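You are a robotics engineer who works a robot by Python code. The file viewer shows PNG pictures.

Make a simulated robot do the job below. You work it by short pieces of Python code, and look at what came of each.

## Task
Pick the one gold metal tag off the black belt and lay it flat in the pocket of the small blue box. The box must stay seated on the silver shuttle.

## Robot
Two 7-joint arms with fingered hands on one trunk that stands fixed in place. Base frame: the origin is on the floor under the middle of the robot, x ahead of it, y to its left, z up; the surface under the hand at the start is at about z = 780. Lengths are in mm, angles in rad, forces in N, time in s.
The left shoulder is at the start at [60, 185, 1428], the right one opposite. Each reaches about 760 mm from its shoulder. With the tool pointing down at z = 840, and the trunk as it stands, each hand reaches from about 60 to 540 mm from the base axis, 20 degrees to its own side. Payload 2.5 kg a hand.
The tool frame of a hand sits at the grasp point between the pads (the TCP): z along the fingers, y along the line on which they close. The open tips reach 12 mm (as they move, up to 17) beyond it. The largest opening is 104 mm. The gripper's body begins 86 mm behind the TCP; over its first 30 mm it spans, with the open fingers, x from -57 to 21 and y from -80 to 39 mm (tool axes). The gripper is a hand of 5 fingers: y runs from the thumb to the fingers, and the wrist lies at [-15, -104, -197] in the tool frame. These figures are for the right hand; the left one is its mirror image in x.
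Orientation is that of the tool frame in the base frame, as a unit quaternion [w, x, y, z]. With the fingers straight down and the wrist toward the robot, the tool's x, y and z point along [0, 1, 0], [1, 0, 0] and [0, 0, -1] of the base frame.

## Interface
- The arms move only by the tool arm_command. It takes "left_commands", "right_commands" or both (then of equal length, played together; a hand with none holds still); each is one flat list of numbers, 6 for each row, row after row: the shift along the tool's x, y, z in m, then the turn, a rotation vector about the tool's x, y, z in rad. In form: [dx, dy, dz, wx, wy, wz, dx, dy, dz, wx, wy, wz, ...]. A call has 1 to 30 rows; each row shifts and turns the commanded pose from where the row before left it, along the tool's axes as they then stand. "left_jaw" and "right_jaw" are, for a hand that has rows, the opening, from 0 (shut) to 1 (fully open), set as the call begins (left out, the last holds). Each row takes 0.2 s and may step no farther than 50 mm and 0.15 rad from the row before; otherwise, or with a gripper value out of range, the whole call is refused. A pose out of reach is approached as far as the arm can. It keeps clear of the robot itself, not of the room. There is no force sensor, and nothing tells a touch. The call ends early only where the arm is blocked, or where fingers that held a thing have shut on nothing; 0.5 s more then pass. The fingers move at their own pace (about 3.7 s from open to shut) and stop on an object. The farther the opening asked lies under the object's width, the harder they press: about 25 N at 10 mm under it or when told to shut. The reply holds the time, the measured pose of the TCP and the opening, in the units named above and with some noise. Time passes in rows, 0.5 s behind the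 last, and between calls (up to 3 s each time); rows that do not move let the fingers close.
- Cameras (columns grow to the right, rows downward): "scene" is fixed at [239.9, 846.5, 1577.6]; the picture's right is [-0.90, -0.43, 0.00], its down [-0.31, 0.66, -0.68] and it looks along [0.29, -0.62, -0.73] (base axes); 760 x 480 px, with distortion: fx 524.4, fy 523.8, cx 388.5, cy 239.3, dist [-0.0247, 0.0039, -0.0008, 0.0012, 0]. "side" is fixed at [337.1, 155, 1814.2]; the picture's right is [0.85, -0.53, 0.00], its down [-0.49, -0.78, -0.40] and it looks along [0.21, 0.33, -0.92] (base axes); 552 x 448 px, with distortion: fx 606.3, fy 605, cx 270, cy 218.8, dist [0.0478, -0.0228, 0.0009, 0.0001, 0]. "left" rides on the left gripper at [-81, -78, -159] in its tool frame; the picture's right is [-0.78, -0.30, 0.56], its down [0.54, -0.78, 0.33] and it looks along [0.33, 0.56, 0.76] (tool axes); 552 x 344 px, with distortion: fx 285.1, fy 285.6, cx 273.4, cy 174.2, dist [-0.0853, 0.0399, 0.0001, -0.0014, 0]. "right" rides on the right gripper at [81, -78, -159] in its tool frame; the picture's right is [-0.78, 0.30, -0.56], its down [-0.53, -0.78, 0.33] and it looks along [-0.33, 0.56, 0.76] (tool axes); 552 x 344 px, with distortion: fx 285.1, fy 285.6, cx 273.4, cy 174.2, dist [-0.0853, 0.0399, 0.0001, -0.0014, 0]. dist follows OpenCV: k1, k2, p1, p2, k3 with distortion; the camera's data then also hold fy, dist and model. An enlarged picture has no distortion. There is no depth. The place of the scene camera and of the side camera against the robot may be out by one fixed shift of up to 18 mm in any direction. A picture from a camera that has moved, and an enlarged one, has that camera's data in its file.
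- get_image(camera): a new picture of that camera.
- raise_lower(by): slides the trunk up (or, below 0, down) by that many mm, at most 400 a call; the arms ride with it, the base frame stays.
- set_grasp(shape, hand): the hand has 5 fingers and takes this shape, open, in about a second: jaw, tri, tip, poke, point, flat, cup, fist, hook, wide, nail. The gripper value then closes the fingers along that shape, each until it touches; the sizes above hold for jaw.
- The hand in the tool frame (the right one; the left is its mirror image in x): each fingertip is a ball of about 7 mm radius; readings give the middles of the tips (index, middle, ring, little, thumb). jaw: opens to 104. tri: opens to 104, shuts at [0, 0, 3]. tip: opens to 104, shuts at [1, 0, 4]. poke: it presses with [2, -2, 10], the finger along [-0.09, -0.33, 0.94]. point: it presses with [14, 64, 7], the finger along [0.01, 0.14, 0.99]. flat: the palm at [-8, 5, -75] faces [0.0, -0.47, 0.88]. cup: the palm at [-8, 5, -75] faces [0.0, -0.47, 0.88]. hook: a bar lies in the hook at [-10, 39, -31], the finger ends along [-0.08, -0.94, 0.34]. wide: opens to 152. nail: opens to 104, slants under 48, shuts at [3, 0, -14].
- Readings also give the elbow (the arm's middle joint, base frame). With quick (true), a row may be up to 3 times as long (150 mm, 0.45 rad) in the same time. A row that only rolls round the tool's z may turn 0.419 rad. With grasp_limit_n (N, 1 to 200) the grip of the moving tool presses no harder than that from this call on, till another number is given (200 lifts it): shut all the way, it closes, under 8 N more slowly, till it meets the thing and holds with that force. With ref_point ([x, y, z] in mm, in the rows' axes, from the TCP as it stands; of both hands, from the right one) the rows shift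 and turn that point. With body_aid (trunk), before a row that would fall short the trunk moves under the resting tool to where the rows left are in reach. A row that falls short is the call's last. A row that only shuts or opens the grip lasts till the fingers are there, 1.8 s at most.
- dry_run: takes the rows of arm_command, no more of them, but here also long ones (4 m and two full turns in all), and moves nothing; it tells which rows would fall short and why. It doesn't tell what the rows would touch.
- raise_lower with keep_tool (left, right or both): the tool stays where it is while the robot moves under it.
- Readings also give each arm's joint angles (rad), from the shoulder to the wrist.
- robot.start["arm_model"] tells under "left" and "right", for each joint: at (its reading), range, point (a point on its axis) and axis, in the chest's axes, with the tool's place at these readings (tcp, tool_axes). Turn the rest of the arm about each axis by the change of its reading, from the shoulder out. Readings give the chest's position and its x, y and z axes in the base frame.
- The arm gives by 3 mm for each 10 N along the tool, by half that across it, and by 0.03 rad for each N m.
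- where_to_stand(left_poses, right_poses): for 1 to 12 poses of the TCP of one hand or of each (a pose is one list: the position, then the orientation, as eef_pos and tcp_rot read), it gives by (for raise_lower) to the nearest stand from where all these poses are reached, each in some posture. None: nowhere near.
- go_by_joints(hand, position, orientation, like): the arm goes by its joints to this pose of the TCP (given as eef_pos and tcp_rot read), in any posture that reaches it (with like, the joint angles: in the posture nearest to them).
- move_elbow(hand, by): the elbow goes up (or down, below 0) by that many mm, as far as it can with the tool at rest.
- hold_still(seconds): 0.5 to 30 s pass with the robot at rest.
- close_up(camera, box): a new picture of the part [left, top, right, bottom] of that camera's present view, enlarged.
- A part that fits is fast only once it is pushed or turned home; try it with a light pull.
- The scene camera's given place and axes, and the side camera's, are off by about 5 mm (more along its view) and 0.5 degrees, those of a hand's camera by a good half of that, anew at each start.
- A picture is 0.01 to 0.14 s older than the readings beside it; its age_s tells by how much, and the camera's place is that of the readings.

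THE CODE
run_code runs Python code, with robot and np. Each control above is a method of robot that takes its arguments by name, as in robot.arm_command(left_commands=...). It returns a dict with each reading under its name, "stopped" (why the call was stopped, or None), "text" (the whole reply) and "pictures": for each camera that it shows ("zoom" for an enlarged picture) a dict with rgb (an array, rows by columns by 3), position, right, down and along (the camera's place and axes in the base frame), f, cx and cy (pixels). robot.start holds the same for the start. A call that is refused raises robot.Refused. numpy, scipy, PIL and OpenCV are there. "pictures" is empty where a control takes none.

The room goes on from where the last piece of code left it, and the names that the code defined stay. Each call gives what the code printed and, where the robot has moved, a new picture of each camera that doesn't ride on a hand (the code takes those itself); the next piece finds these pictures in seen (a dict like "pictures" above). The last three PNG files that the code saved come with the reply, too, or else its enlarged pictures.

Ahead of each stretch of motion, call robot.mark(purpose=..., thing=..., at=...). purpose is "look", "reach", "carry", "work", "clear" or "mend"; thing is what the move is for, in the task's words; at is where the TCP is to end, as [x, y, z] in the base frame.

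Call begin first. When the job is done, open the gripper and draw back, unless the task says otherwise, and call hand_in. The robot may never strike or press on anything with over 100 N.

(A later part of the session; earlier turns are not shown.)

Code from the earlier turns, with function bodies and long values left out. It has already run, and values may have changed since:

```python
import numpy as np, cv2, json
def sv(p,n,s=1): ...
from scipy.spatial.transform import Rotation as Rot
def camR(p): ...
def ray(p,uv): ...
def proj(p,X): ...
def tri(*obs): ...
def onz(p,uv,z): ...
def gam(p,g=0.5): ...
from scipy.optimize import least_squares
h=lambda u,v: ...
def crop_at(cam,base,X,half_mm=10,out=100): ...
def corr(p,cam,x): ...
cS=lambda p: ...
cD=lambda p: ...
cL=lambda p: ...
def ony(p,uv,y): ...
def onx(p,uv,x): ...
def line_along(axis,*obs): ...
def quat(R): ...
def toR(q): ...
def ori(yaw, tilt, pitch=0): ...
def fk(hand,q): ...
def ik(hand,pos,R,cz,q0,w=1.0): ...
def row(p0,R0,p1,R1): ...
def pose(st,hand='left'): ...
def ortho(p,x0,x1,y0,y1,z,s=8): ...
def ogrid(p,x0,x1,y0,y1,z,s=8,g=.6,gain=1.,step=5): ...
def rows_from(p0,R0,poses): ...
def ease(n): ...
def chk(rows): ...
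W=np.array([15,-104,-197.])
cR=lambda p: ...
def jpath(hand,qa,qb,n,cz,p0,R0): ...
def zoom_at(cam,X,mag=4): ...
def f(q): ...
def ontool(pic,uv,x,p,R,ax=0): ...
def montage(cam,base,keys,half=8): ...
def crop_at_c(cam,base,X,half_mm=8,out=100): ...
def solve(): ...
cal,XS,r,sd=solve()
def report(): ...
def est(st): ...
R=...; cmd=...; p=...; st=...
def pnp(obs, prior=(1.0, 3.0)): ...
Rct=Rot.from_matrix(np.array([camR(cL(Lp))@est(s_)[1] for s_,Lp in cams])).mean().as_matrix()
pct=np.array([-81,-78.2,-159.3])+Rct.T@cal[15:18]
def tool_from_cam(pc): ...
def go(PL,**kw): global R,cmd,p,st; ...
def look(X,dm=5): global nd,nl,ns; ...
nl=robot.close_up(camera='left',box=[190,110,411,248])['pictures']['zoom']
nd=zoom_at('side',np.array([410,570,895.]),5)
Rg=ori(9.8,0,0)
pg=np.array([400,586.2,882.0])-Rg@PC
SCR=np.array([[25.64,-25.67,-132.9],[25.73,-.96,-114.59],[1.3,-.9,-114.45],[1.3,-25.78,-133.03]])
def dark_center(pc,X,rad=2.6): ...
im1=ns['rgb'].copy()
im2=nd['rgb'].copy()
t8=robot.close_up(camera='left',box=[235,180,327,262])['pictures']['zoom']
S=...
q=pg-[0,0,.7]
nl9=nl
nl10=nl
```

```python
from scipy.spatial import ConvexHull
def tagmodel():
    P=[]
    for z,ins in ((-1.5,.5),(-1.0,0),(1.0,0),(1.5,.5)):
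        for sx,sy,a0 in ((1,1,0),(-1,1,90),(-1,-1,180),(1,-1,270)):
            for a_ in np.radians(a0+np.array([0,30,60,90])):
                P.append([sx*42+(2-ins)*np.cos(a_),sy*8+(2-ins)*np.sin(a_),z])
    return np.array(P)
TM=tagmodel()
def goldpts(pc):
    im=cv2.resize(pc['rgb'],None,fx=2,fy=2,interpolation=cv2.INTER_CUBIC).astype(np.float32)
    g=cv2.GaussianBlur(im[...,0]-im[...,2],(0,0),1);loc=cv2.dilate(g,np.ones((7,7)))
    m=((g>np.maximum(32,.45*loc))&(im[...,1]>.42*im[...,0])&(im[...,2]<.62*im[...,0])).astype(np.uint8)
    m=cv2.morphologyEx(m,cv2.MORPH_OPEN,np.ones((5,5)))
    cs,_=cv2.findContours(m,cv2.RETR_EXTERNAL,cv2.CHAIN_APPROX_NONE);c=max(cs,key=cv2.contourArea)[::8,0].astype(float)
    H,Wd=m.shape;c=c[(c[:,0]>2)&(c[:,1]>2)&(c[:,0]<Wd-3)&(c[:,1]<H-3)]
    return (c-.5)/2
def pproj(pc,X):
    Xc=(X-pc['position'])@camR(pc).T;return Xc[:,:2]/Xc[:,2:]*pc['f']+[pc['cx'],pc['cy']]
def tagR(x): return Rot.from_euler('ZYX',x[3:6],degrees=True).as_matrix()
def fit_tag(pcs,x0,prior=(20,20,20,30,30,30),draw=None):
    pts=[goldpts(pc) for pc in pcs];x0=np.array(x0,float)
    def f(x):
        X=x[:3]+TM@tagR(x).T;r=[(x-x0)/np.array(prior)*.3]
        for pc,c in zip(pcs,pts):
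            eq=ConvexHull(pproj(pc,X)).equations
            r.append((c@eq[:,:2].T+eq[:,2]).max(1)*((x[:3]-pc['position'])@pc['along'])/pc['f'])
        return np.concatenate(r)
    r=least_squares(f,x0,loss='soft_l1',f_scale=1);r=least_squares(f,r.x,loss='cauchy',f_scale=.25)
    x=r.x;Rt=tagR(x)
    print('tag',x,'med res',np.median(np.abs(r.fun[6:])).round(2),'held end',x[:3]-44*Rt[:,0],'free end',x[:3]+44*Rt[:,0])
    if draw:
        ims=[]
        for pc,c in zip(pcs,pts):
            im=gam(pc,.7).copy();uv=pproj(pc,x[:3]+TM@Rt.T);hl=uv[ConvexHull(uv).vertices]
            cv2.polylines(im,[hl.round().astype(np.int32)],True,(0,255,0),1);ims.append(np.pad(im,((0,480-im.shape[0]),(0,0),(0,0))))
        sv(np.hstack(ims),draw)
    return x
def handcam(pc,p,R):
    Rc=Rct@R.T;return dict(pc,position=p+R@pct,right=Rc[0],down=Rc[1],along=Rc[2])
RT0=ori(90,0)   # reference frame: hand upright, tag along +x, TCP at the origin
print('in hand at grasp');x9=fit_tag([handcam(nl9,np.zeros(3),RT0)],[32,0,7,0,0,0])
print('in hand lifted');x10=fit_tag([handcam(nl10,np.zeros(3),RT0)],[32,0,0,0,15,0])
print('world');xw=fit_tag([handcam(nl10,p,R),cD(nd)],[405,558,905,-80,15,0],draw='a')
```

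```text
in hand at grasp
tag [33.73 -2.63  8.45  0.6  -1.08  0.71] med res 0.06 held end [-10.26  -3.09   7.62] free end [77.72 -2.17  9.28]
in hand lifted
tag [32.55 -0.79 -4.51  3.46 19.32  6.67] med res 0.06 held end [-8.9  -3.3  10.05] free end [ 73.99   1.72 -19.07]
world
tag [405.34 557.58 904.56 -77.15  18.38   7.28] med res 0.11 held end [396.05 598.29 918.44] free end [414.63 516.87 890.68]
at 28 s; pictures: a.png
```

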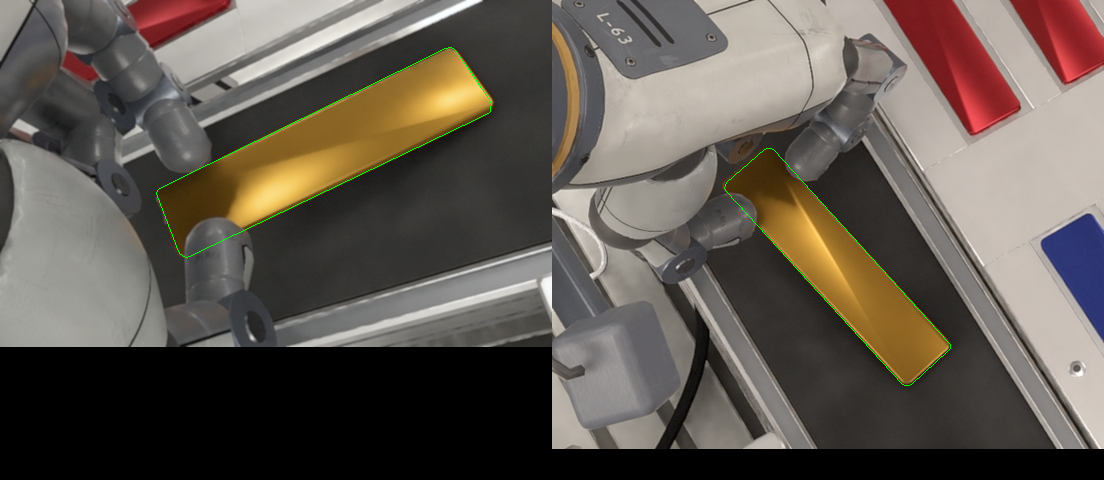

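```python
go([(q+[0,0,z],Rg) for z in (28,28,28,33,39)],left_jaw=0.0,grasp_limit_n=12);st11=st
look([410,570,910]);nl11=nl
print('in hand');x11=fit_tag([handcam(nl,np.zeros(3),RT0)],x10)
print('world');xw=fit_tag([handcam(nl,p,R),cD(nd)],xw+[0,0,6,0,0,0])
```

```text
(5, np.float64(5.999999999999999), np.float64(0.0))
clock: 29.4
left_eef_pos: [399.6, 587.2, 920.1]
left_tcp_rot: [-0.002, 0.643, 0.766, 0.001]
left_width: 13.5
left_shape: nail
left_fingertips: [[-2.9, 14.1, -12.4], [9.3, -2.9, -57.7], [25.1, -4.7, -64.4], [36.4, -5.1, -69.6], [-2.3, -16.7, -14.2]]
left_joint angles: [0.023, 1.173, 0.312, 1.119, 1.307, -1.075, -0.417]
left_elbow: [82.3, 435.6, 1100.0]
left joints allow a turn about the tool's z of: [0.524, -2.269]
trunk travel left (down, up): [-594.0, 346.0]
chest position: [-0.0, 0.5, 1198.6]
cmd [399.66 588.17 920.3 ] est [399.94 587.9  920.2 ] drot [4.89 1.91 2.18]
in hand
tag [31.83 -1.99 -6.01  1.58 21.53  6.11] med res 0.06 held end [-9.08 -3.13 10.14] free end [ 72.75  -0.86 -22.16]
world
tag [404.43 558.21 911.52 -79.1   20.54  11.77] med res 0.13 held end [396.64 598.67 926.96] free end [412.22 517.75 896.08]
at 29 s; pictures: scene, side, a.png, b.png, c.png
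```

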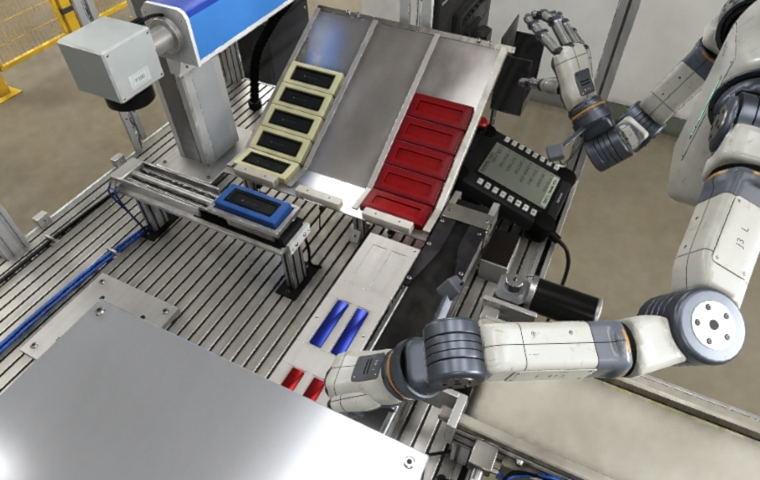

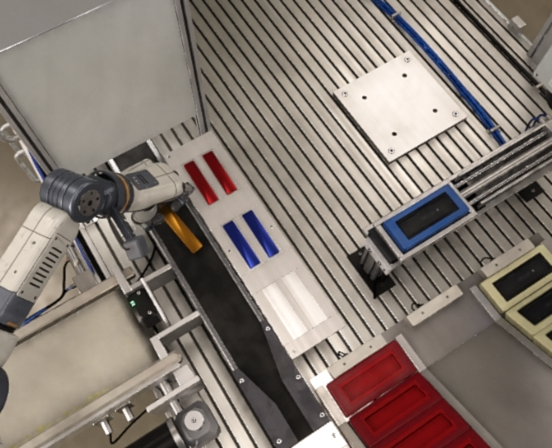

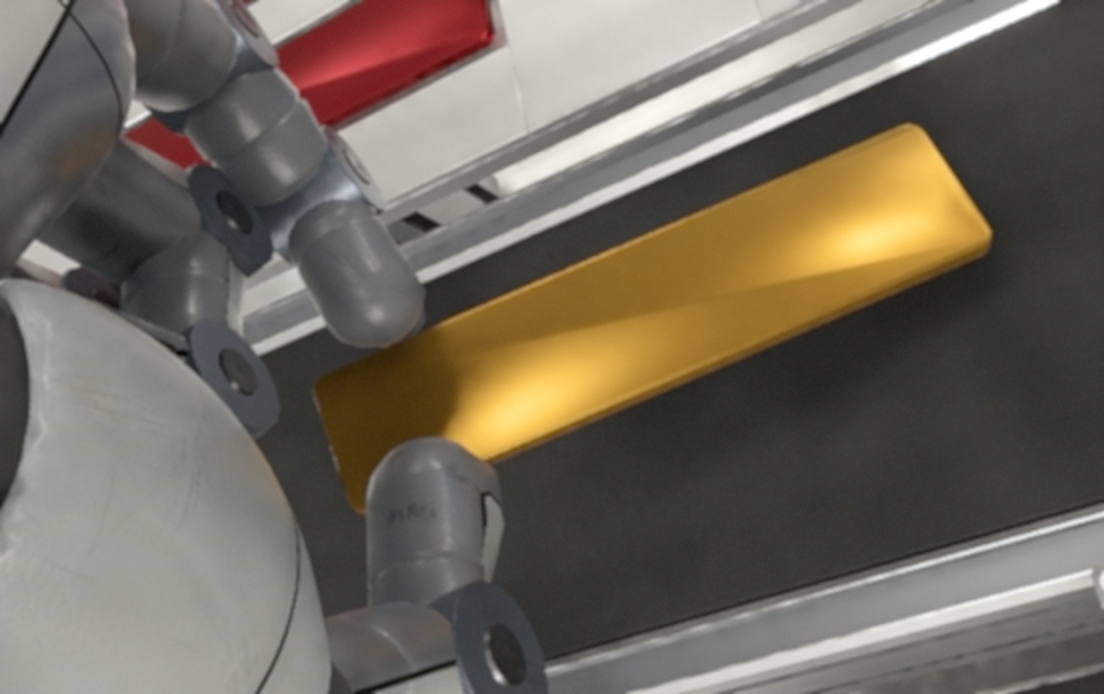

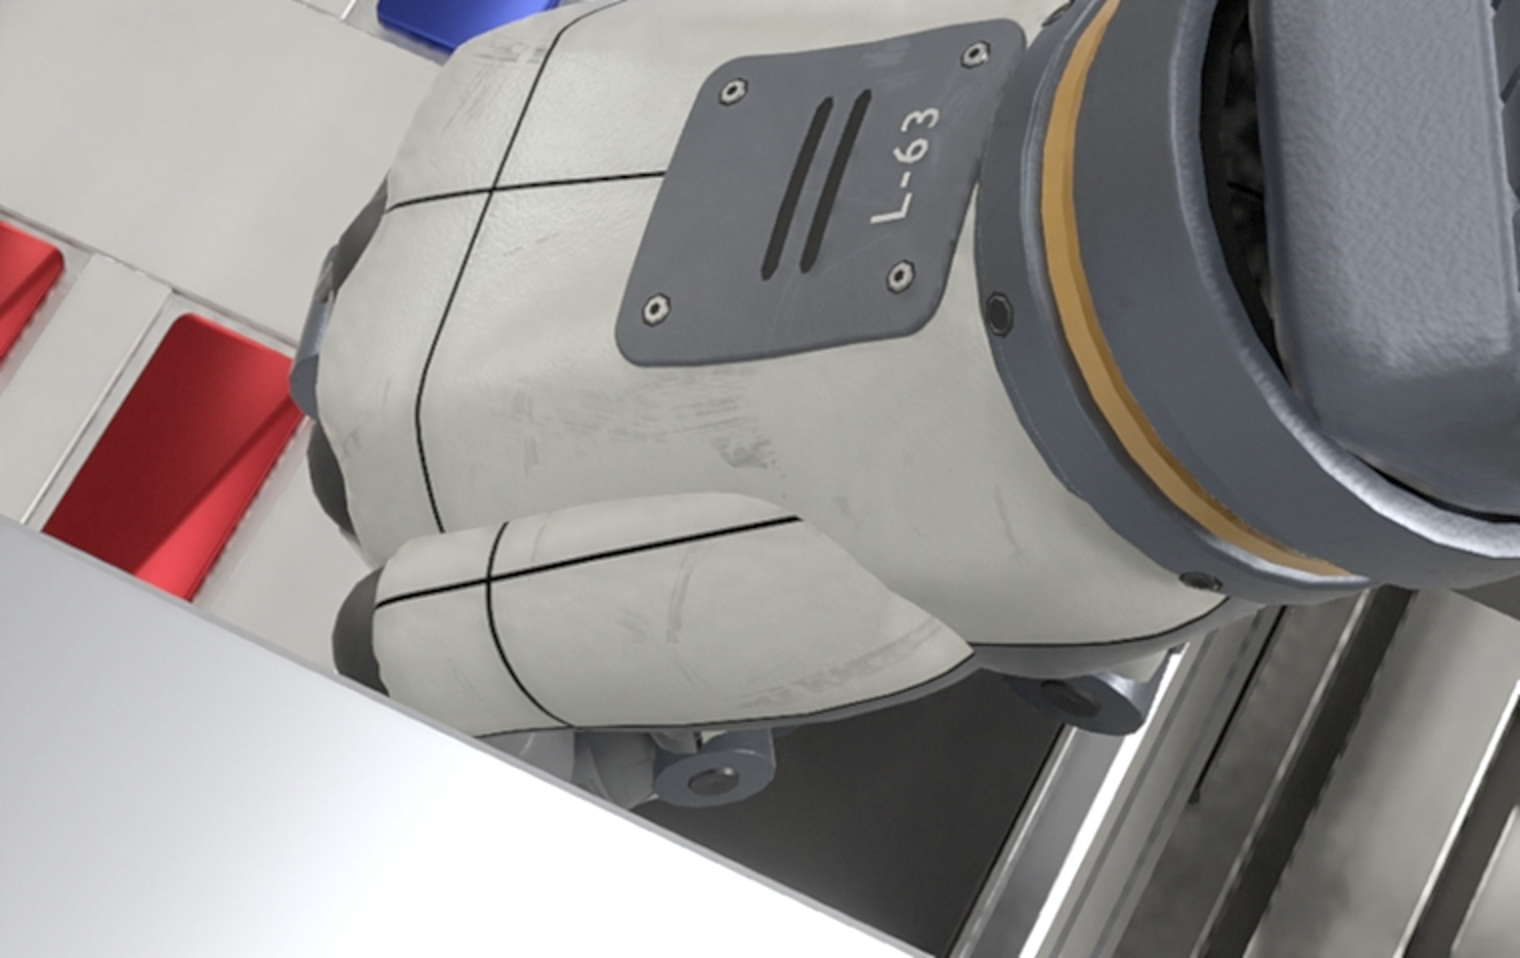

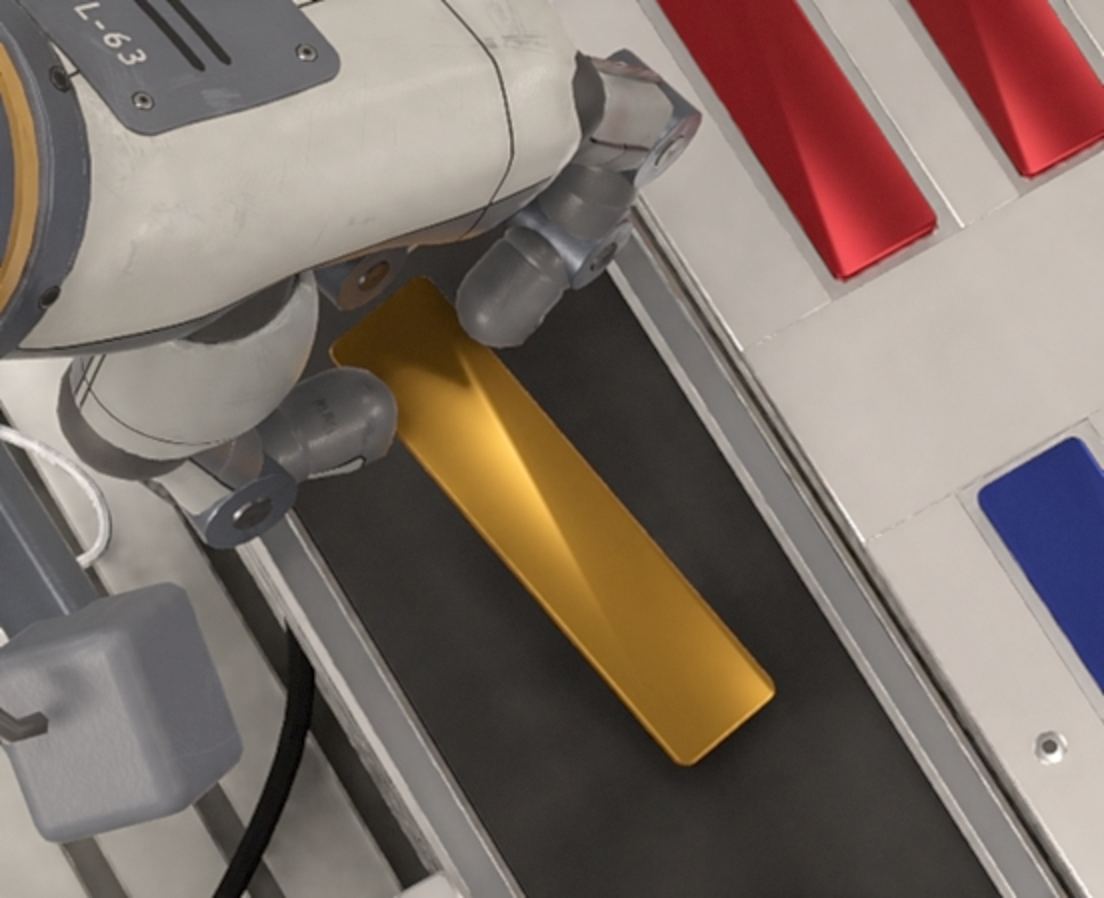

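```python
def handpic(): return robot.close_up(camera='left',box=[190,140,411,278])['pictures']['zoom']
st=robot.hold_still(seconds=1.0);print(st['clock'],st['left_width'])
nl12=handpic();x12=fit_tag([handcam(nl12,np.zeros(3),RT0)],x11)
X,e=tri((cD(nd),h(374,274)),(handcam(nl11,p,R),h(237,371)));print('mid DIP',R.T@(X-p),e)
print('little DIP',ontool(cS(ns),h(713,780),44,p,R))
Bc=np.mean([XS['b%d'%i] for i in range(4)],0);print(Bc)
tc=RT0.T@x12[:3];tR=RT0.T@tagR(x12);print('tag in tool',tc,tR)
held=tc-44*tR[:,0]-1.5*tR[:,2];free=tc+44*tR[:,0]-1.5*tR[:,2]
for t in (22,26,28,30,32,34):
    Rp=ori(90,t);pp=np.array([693,357,950])-Rp@held;w=pp+Rp@W
    print(t,pp,'wrist',w,np.hypot(w[0]-60,w[1]-185).round(1),'free',pp+Rp@free,Rot.from_matrix(Rp@tR).as_euler('ZYX',degrees=True))
```

```text
30.4 13.5
tag [31.82 -1.87 -6.29  1.63 21.68  5.97] med res 0.06 held end [-9.05 -3.03  9.97] free end [ 72.69  -0.71 -22.54]
mid DIP [  3.37  -2.1  -36.46] [0.6, 0.6]
little DIP [ 44.    -8.98 -54.22]
[737.24 357.01 950.87]
tag in tool [-31.82  -1.87   6.29] [[-0.93 -0.01 -0.37]
 [ 0.03  1.   -0.09]
 [ 0.37 -0.1  -0.92]]
22 [705.12 359.89 945.65] wrist [ 617.42  255.89 1122.68] 561.9 free [780.97 359.33 950.48] [ 1.51 -0.31  5.36]
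26 [705.4  359.89 946.5 ] wrist [ 605.56  255.89 1116.99] 550.1 free [780.72 359.33 956.62] [ 1.52 -4.31  5.25]
28 [705.51 359.89 946.94] wrist [ 599.78  255.89 1113.84] 544.4 free [780.44 359.33 959.67] [ 1.52 -6.31  5.2 ]
30 [705.61 359.89 947.38] wrist [ 594.12  255.89 1110.48] 538.8 free [780.04 359.33 962.72] [ 1.53 -8.31  5.14]
32 [705.7  359.89 947.82] wrist [ 588.58  255.89 1106.93] 533.3 free [779.55 359.33 965.75] [  1.54 -10.31   5.09]
34 [705.76 359.89 948.26] wrist [ 583.17  255.89 1103.19] 527.9 free [778.95 359.33 968.76] [  1.55 -12.31   5.03]
at 30 s; pictures: scene, side, 219_zoom.png
```

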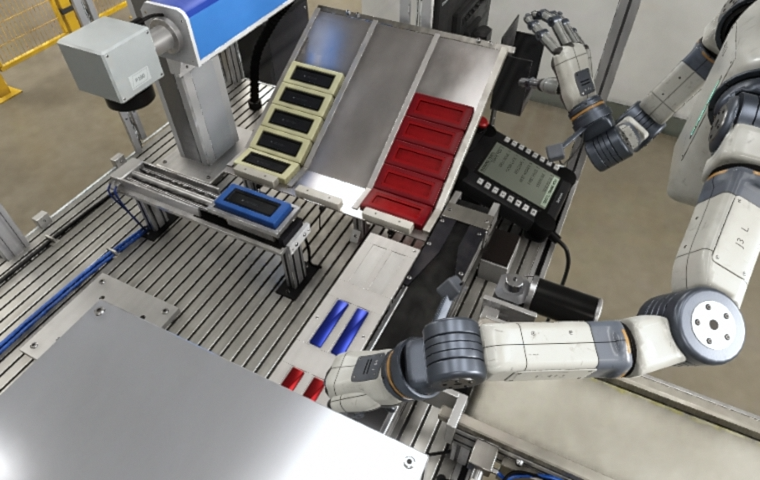

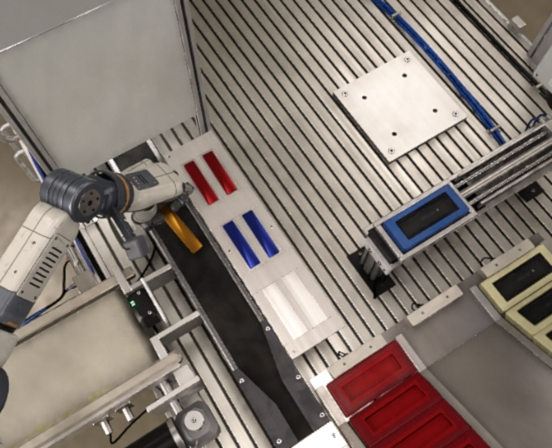

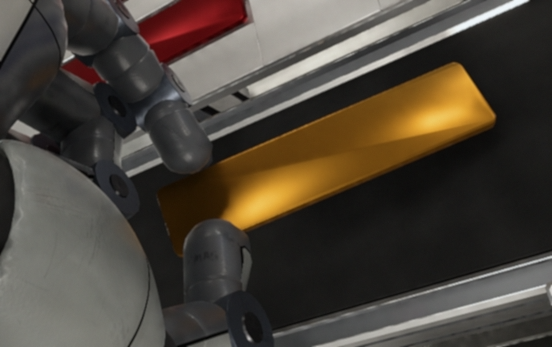

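```python
P0=cmd[0];P3=np.array([694,359.5,1060.]);P1=P0+[5,-10,130];P2=np.array([570,390,1070.])
def ease2(n,k=5):
    v=np.minimum(1,np.minimum(np.arange(1,n+1),np.arange(n,0,-1))/k);return np.cumsum(v)/v.sum()
PL=[((1-s)**3*P0+3*s*(1-s)**2*P1+3*s*s*(1-s)*P2+s**3*P3,ori(9.8+(88.5-9.8)*s,33.5*s**1.2)) for s in ease2(24)]
print([int(np.linalg.norm(a_+b_@W-[60,185,1199])) for a_,b_ in PL])
dr=robot.dry_run(left_commands=rows_from(*cmd,PL))['text'];print(dr)
assert dr.startswith('every')
robot.mark(purpose='carry',thing='gold metal tag',at=[706,360,948])
go(PL)
x13=fit_tag([handcam(handpic(),np.zeros(3),RT0)],x12)
if st['stopped'] is None and 11<st['left_width']<16 and x13[4]<36:
    z0=st['trunk travel left (down, up)'][1]
    st=robot.raise_lower(by=-90);print(st['text']);p,R=est(st)
    cmd=(cmd[0]-[0,0,st['trunk travel left (down, up)'][1]-z0],cmd[1]);print(cmd[0],p)
st14=st
look([730,357,960],4);nl14=nl
x14=fit_tag([handcam(nl,np.zeros(3),RT0)],x13)
```

```text
[469, 466, 461, 455, 448, 442, 435, 429, 425, 421, 418, 417, 418, 421, 426, 433, 442, 454, 467, 482, 495, 505, 512, 515]
every row is in reach
left fingertips at the last pose, as now bent (base frame): [[690.0, 374.0, 1071.0], [654.0, 358.0, 1102.0], [637.0, 357.0, 1099.0], [624.0, 356.0, 1097.0], [687.0, 343.0, 1071.0]]
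(24, np.float64(24.592428240689195), np.float64(0.07670026559526046))
clock: 35.6
left_eef_pos: [693.9, 357.6, 1058.8]
left_tcp_rot: [0.29, 0.015, 0.957, 0.0]
left_width: 13.3
left_shape: nail
left_fingertips: [[-2.9, 14.1, -12.4], [9.3, -2.9, -57.7], [25.1, -4.7, -64.4], [36.4, -5.1, -69.6], [-0.6, -15.7, -13.8]]
left_joint angles: [1.332, 0.326, -0.581, 0.656, -0.016, -1.363, 1.775]
left_elbow: [319.4, 259.7, 1153.0]
left joints allow a turn about the tool's z of: [1.571, -0.175]
trunk travel left (down, up): [-594.0, 346.0]
chest position: [-0.0, 0.5, 1198.5]
cmd [ 694.   359.5 1060. ] est [ 693.87  358.21 1058.88] drot [ 7.65 -2.52 -2.26]
tag [ 90.61 -72.99  93.39 -21.96  39.17 -74.4 ] med res 0.1 held end [ 58.98 -60.23 121.18] free end [122.25 -85.74  65.59]
tag [ 90.68 -72.93  93.37 -21.88  38.89 -74.38] med res 0.11 held end [ 58.9  -60.17 120.99] free end [122.46 -85.7   65.74]
at 36 s; pictures: scene, side, a.png, b.png, c.png
```

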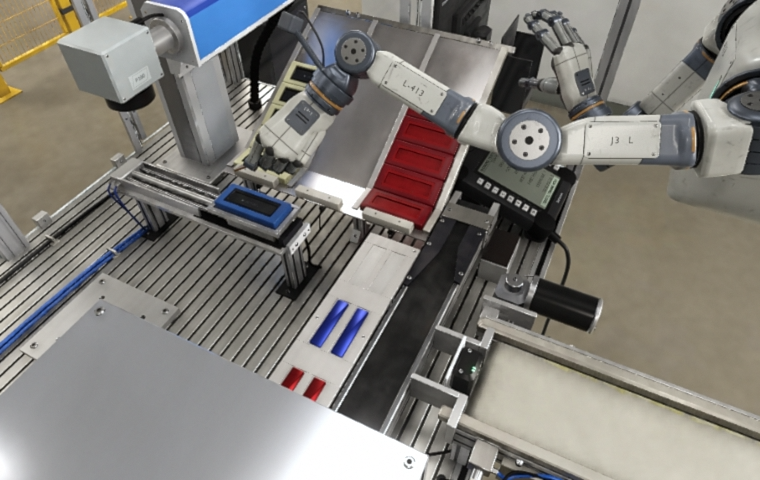

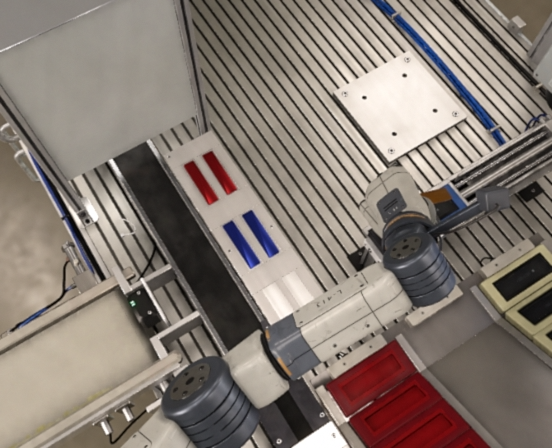

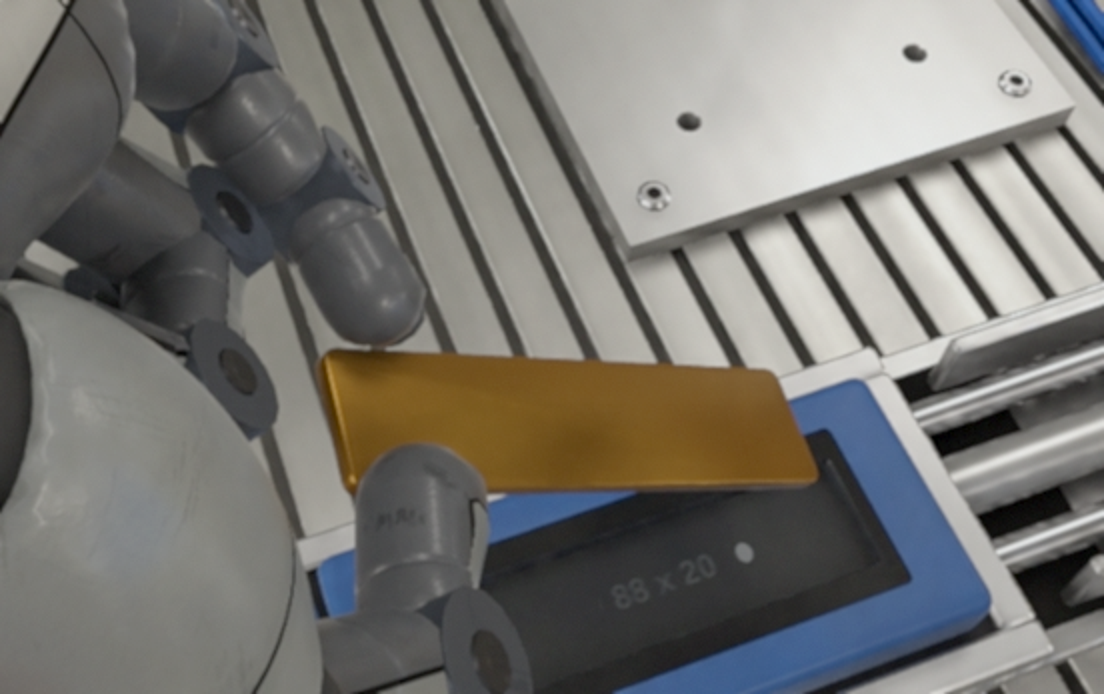

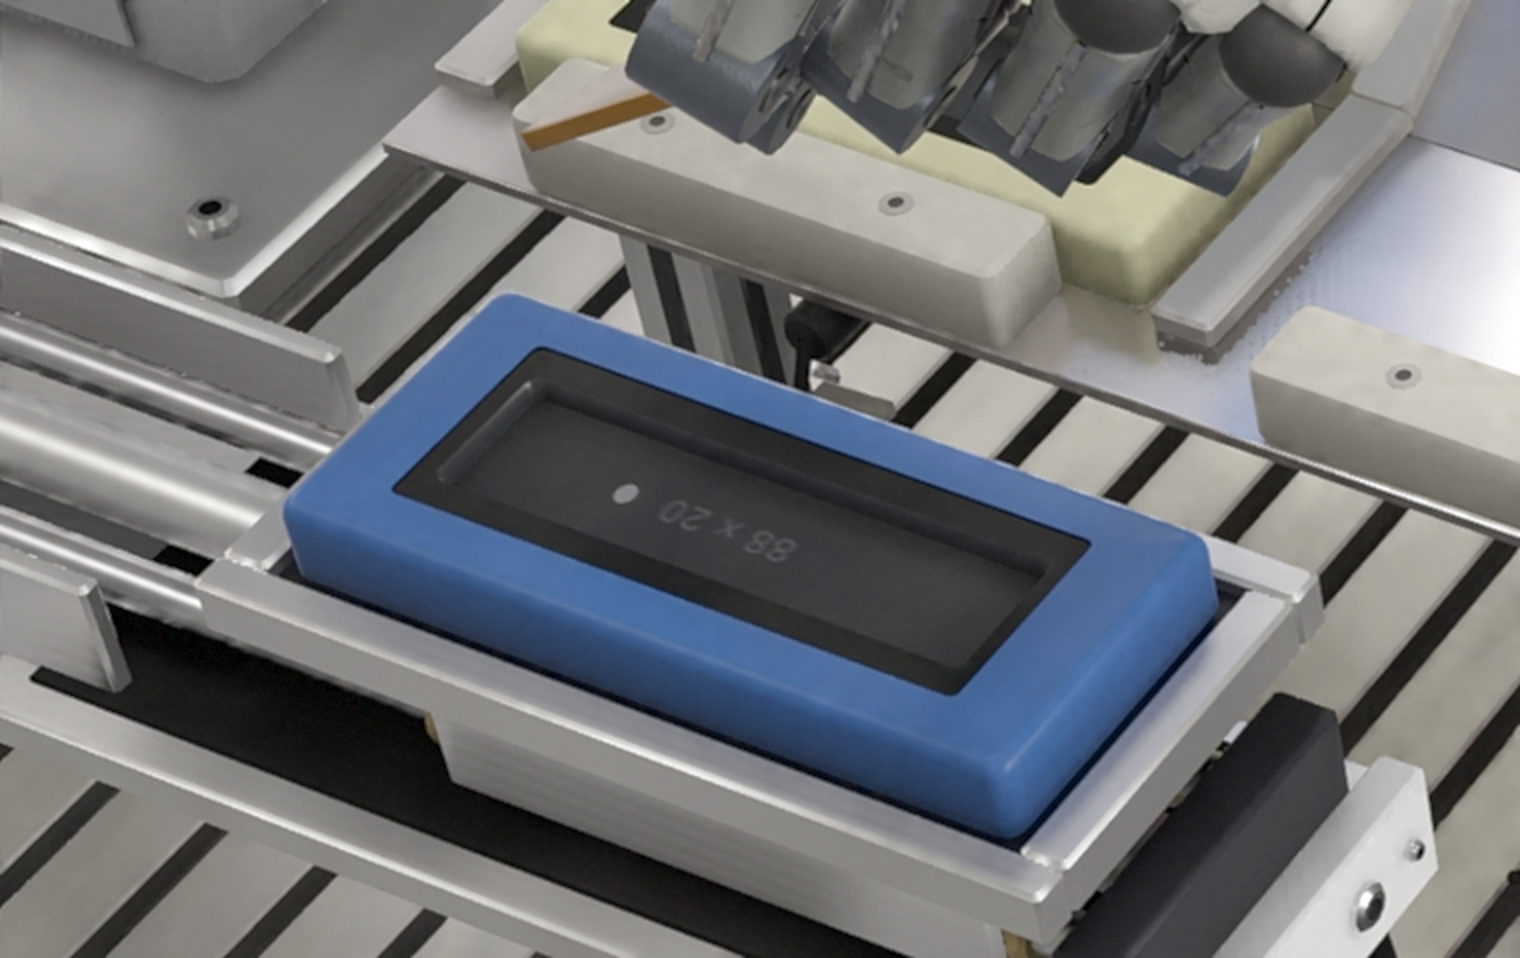

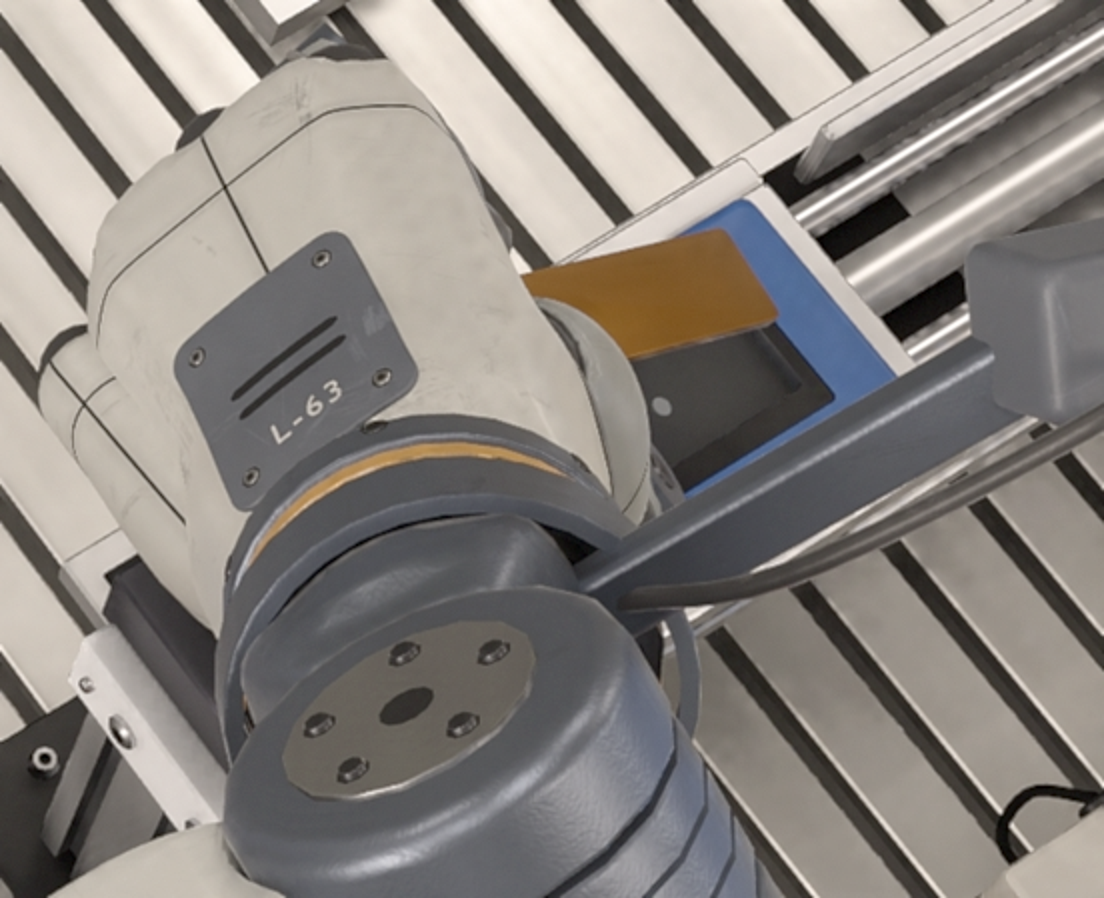

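```python
x14=fit_tag([handcam(nl14,np.zeros(3),RT0)],[22,-8,-20,-15,55,-10],prior=(5,5,5,20,20,20))
def world_tag(x,p,R):
    return np.r_[p+R@RT0.T@x[:3],Rot.from_matrix(R@RT0.T@tagR(x)).as_euler('ZYX',degrees=True)]
print(world_tag(x14,p,R))
nl15=handpic();x15=fit_tag([handcam(nl15,np.zeros(3),RT0)],x14,prior=(5,5,5,20,20,20),draw='a')
ob=[(nl15,h(829,427),XS['b1']),(nl15,h(913,580),XS['b2']),(nl15,h(744,552),XS['f11'])]
cL14=pnp(ob);pt,Rt=tool_from_cam(cL14(nl15));print(pt)
print('far +y corner',tri((cD(nd),h(724,227)),(cL14(nl14),h(777,369)),(cS(ns),h(522,135))))
print('far -y corner',tri((cD(nd),h(781,319)),(cL14(nl14),h(821,485))))
xw=world_tag(x15,pt,Rt);print(xw,xw[:3]+np.array([[44,10,1.5],[44,-10,1.5],[-44,10,1.5],[-44,-10,1.5]])@tagR(xw).T)
s15=zoom_at('scene',np.array([720,357,1050.]),6);sv(gam(s15,.7),'b',2)
t15=robot.close_up(camera='left',box=[235,185,327,250])['pictures']['zoom'];sv(gam(t15,.6),'c',2)
```

```text
tag [ 90.71 -72.98  93.43 -21.95  38.81 -74.42] med res 0.11 held end [ 58.91 -60.17 121.01] free end [122.51 -85.8   65.85]
[ 715.54  283.59 1186.35  -18.64    7.11  -61.95]
tag [ 90.8  -73.    93.58 -21.75  39.01 -74.3 ] med res 0.11 held end [ 59.04 -60.33 121.28] free end [122.55 -85.67  65.88]
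pnp [-0.5   0.26 -0.36  0.3   1.7   0.9 ] res 0.13256553934189697
[ 692.65  358.49 1058.73]
far +y corner (array([ 754.38,  362.8 , 1020.69]), [0.2, 0.6, 0.5])
far -y corner (array([ 754.45,  344.18, 1014.64]), [0.0, 0.0])
[ 714.91  284.28 1186.5   -18.4     7.44  -62.17] [[ 757.2   276.53 1172.73]
 [ 756.43  266.95 1190.27]
 [ 674.4   304.07 1184.12]
 [ 673.63  294.49 1201.66]]
at 36 s; pictures: a.png, b.png, c.png
```

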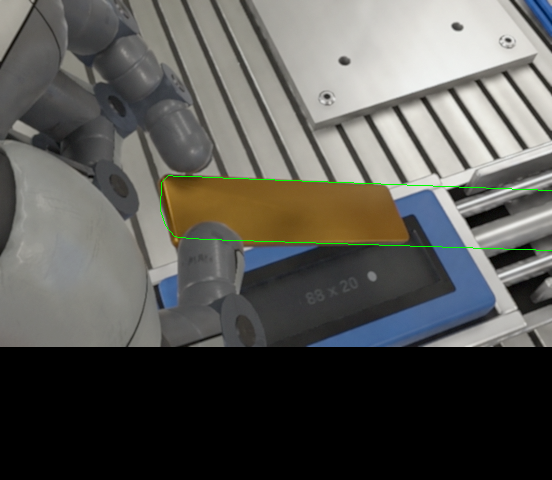

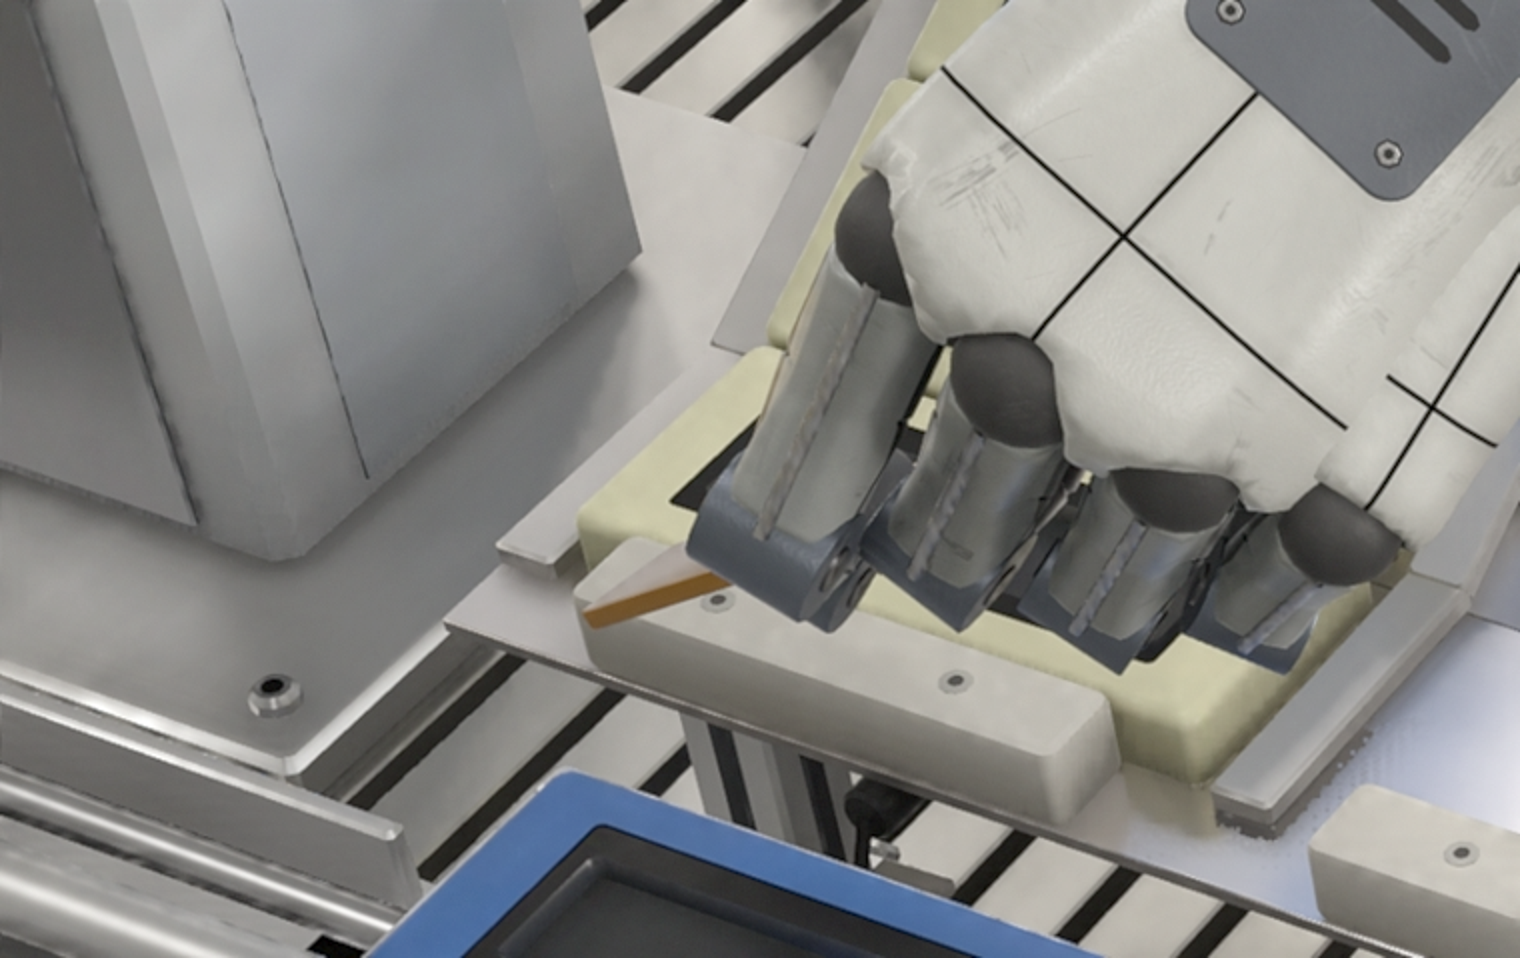

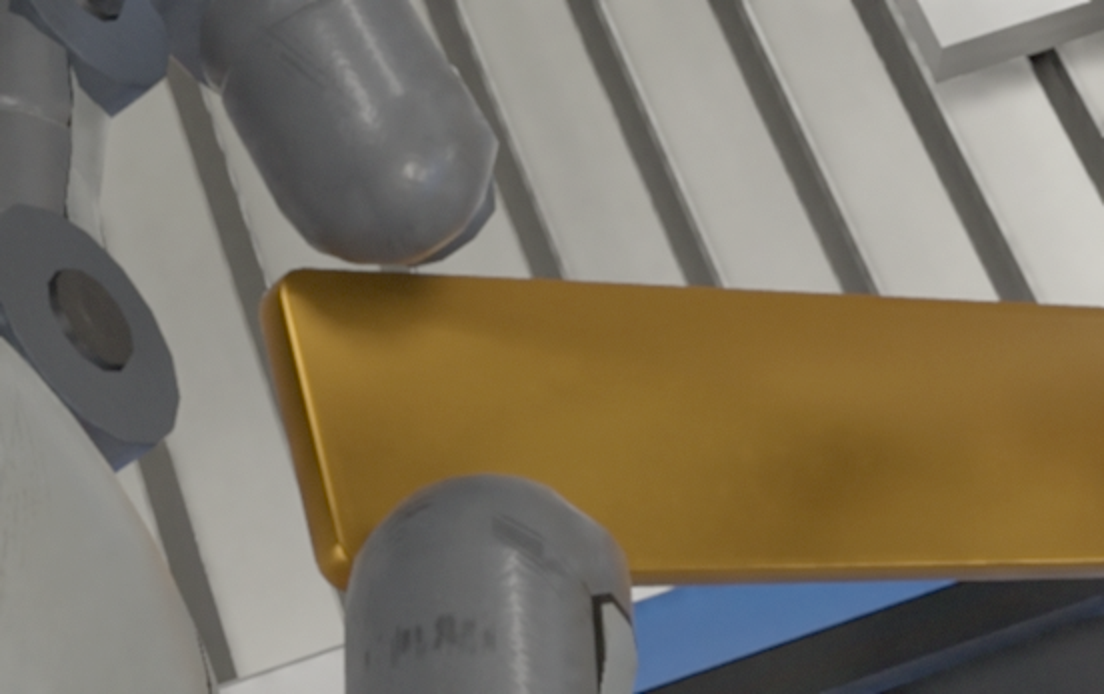

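```python
def fit_corners(obs,x0):
    def f(x):
        r=[]
        for pc,uv,c in obs:
            o,v=ray(pc,uv);r.append(np.cross(x[:3]+tagR(x)@c-o,v))
        return np.concatenate(r)
    r=least_squares(f,np.array(x0,float));print('fit',r.x,'max res',np.abs(r.fun).max());return r.x
C=np.array([[43.8,9.8,1.3],[43.8,-9.8,1.3],[-43.8,9.8,1.3],[-43.8,-9.8,1.3]])
xw=fit_corners([(cD(nd),h(724,227),C[0]),(cL14(nl14),h(777,369),C[0]),(cS(s15),h(582,614),C[0]),(cD(nd),h(781,318),C[1]),(cL14(nl14),h(821,483),C[1]),(cL14(t15),h(279,268),C[2]),(cL14(t15),h(343,573),C[3])],[719,356,1043,-3,35,20])
print(xw[:3]+C@tagR(xw).T)
def inhand(xw,p,R): return np.r_[RT0@R.T@(xw[:3]-p),Rot.from_matrix(RT0@R.T@tagR(xw)).as_euler('ZYX',degrees=True)]
xh=inhand(xw,pt,Rt);print('in hand',xh,'held end',xh[:3]-44*tagR(xh)[:,0])
rv=Rot.from_matrix(tagR(xh)@tagR(x12).T).as_rotvec();print('axis',rv/np.linalg.norm(rv),np.degrees(np.linalg.norm(rv)))
def interp_hand(s):
    Rm=Rot.from_rotvec(rv*s).as_matrix()@tagR(x12)
    piv=(x12[:3]-33*tagR(x12)[:,0])*(1-s)+s*(xh[:3]-33*tagR(xh)[:,0])
    return np.r_[piv+33*Rm[:,0],Rot.from_matrix(Rm).as_euler('ZYX',degrees=True)]
print('hand rot err',Rot.from_matrix(Rt@cmd[1].T).as_rotvec()*1000,pt-cmd[0])
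for s in (1.15,1,.8,.6,.4):
    x_=world_tag(interp_hand(s),np.zeros(3),ori(90,40));print(s,x_,'held',x_[:3]-44*tagR(x_)[:,0],'free',x_[:3]+44*tagR(x_)[:,0])
```

```text
fit [ 716.51  355.04 1042.97   -2.84   33.76    5.25] max res 0.5027445589409609
[[ 754.57  362.8  1020.45]
 [ 752.61  343.36 1018.96]
 [ 681.83  366.41 1069.14]
 [ 679.87  346.96 1067.65]]
in hand [ 11.32  -2.88 -26.32  -3.12  67.15   2.87] held end [-5.74 -1.95 14.22]
axis [-0.04  1.   -0.05] 45.569362327101814
hand rot err [ 4.61  1.45 -0.93] [-1.35 -1.01 -1.27]
1.15 [ 23.46  -3.   -16.73  -1.88  33.99   4.93] held [-13.    -1.8    7.87] free [ 59.92  -4.2  -41.33]
1 [ 25.59  -2.88 -12.89  -1.36  27.17   5.13] held [-13.54  -1.95   7.2 ] free [ 64.73  -3.81 -32.98]
0.8 [27.78 -2.7  -7.44 -0.74 18.07  5.27] held [-14.04  -2.16   6.21] free [ 69.61  -3.24 -21.09]
0.6 [29.18 -2.5  -1.73 -0.17  8.98  5.31] held [-14.28  -2.37   5.13] free [72.64 -2.63 -8.6 ]
0.4 [29.75 -2.29  4.1   0.39 -0.12  5.25] held [-14.24  -2.59   4.01] free [73.75 -1.99  4.19]
at 36 s; pictures: none, as the robot has not moved
```

```python
zs=[1057,1051,1042,1032,1022,1012,1003,995,988,982,976,971,966,962,960]
PL=[]
for z in zs:
    s=min(1,(1060-z)/55);x=694+5*np.clip((978-z)/18,0,1)
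    PL.append((np.array([x,359.5+1.3*s,z]),ori(88.5+1.5*s,33.5+7.5*s)))
Rp=PL[-1][1]
dr=robot.dry_run(left_commands=rows_from(*cmd,PL+[(np.array([709,360.4,949]),Rp),(np.array([712,360.4,946]),Rp)]))['text'];print(dr)
assert dr.startswith('every')
robot.mark(purpose='carry',thing='gold metal tag',at=[708,360,948])
go(PL);st16=st
look([730,357,958],5);nl16=nl
```

```text
every row is in reach
left fingertips at the last pose, as now bent (base frame): [[706.0, 375.0, 956.0], [667.0, 357.0, 982.0], [650.0, 357.0, 977.0], [638.0, 356.0, 973.0], [703.0, 345.0, 956.0]]
(15, np.float64(10.002792998387752), np.float64(0.02427125409537058))
clock: 39.1
left_eef_pos: [698.8, 359.7, 957.7]
left_tcp_rot: [0.35, 0.003, 0.937, 0.0]
left_width: 13.3
left_shape: nail
left_fingertips: [[-2.9, 14.1, -12.4], [9.3, -2.9, -57.7], [25.1, -4.7, -64.4], [36.4, -5.1, -69.6], [-2.8, -17.2, -14.2]]
left_joint angles: [1.091, 0.349, -0.625, 0.695, -0.089, -1.127, 2.065]
left_elbow: [296.7, 265.2, 1093.9]
left joints allow a turn about the tool's z of: [2.094, -0.175]
trunk travel left (down, up): [-594.0, 346.0]
chest position: [-0.0, 0.5, 1198.6]
cmd [699.  360.8 960. ] est [698.4  359.76 957.6 ] drot [ 1.72  0.13 -5.56]
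at 39 s; pictures: scene, side, a.png, b.png, c.png
```

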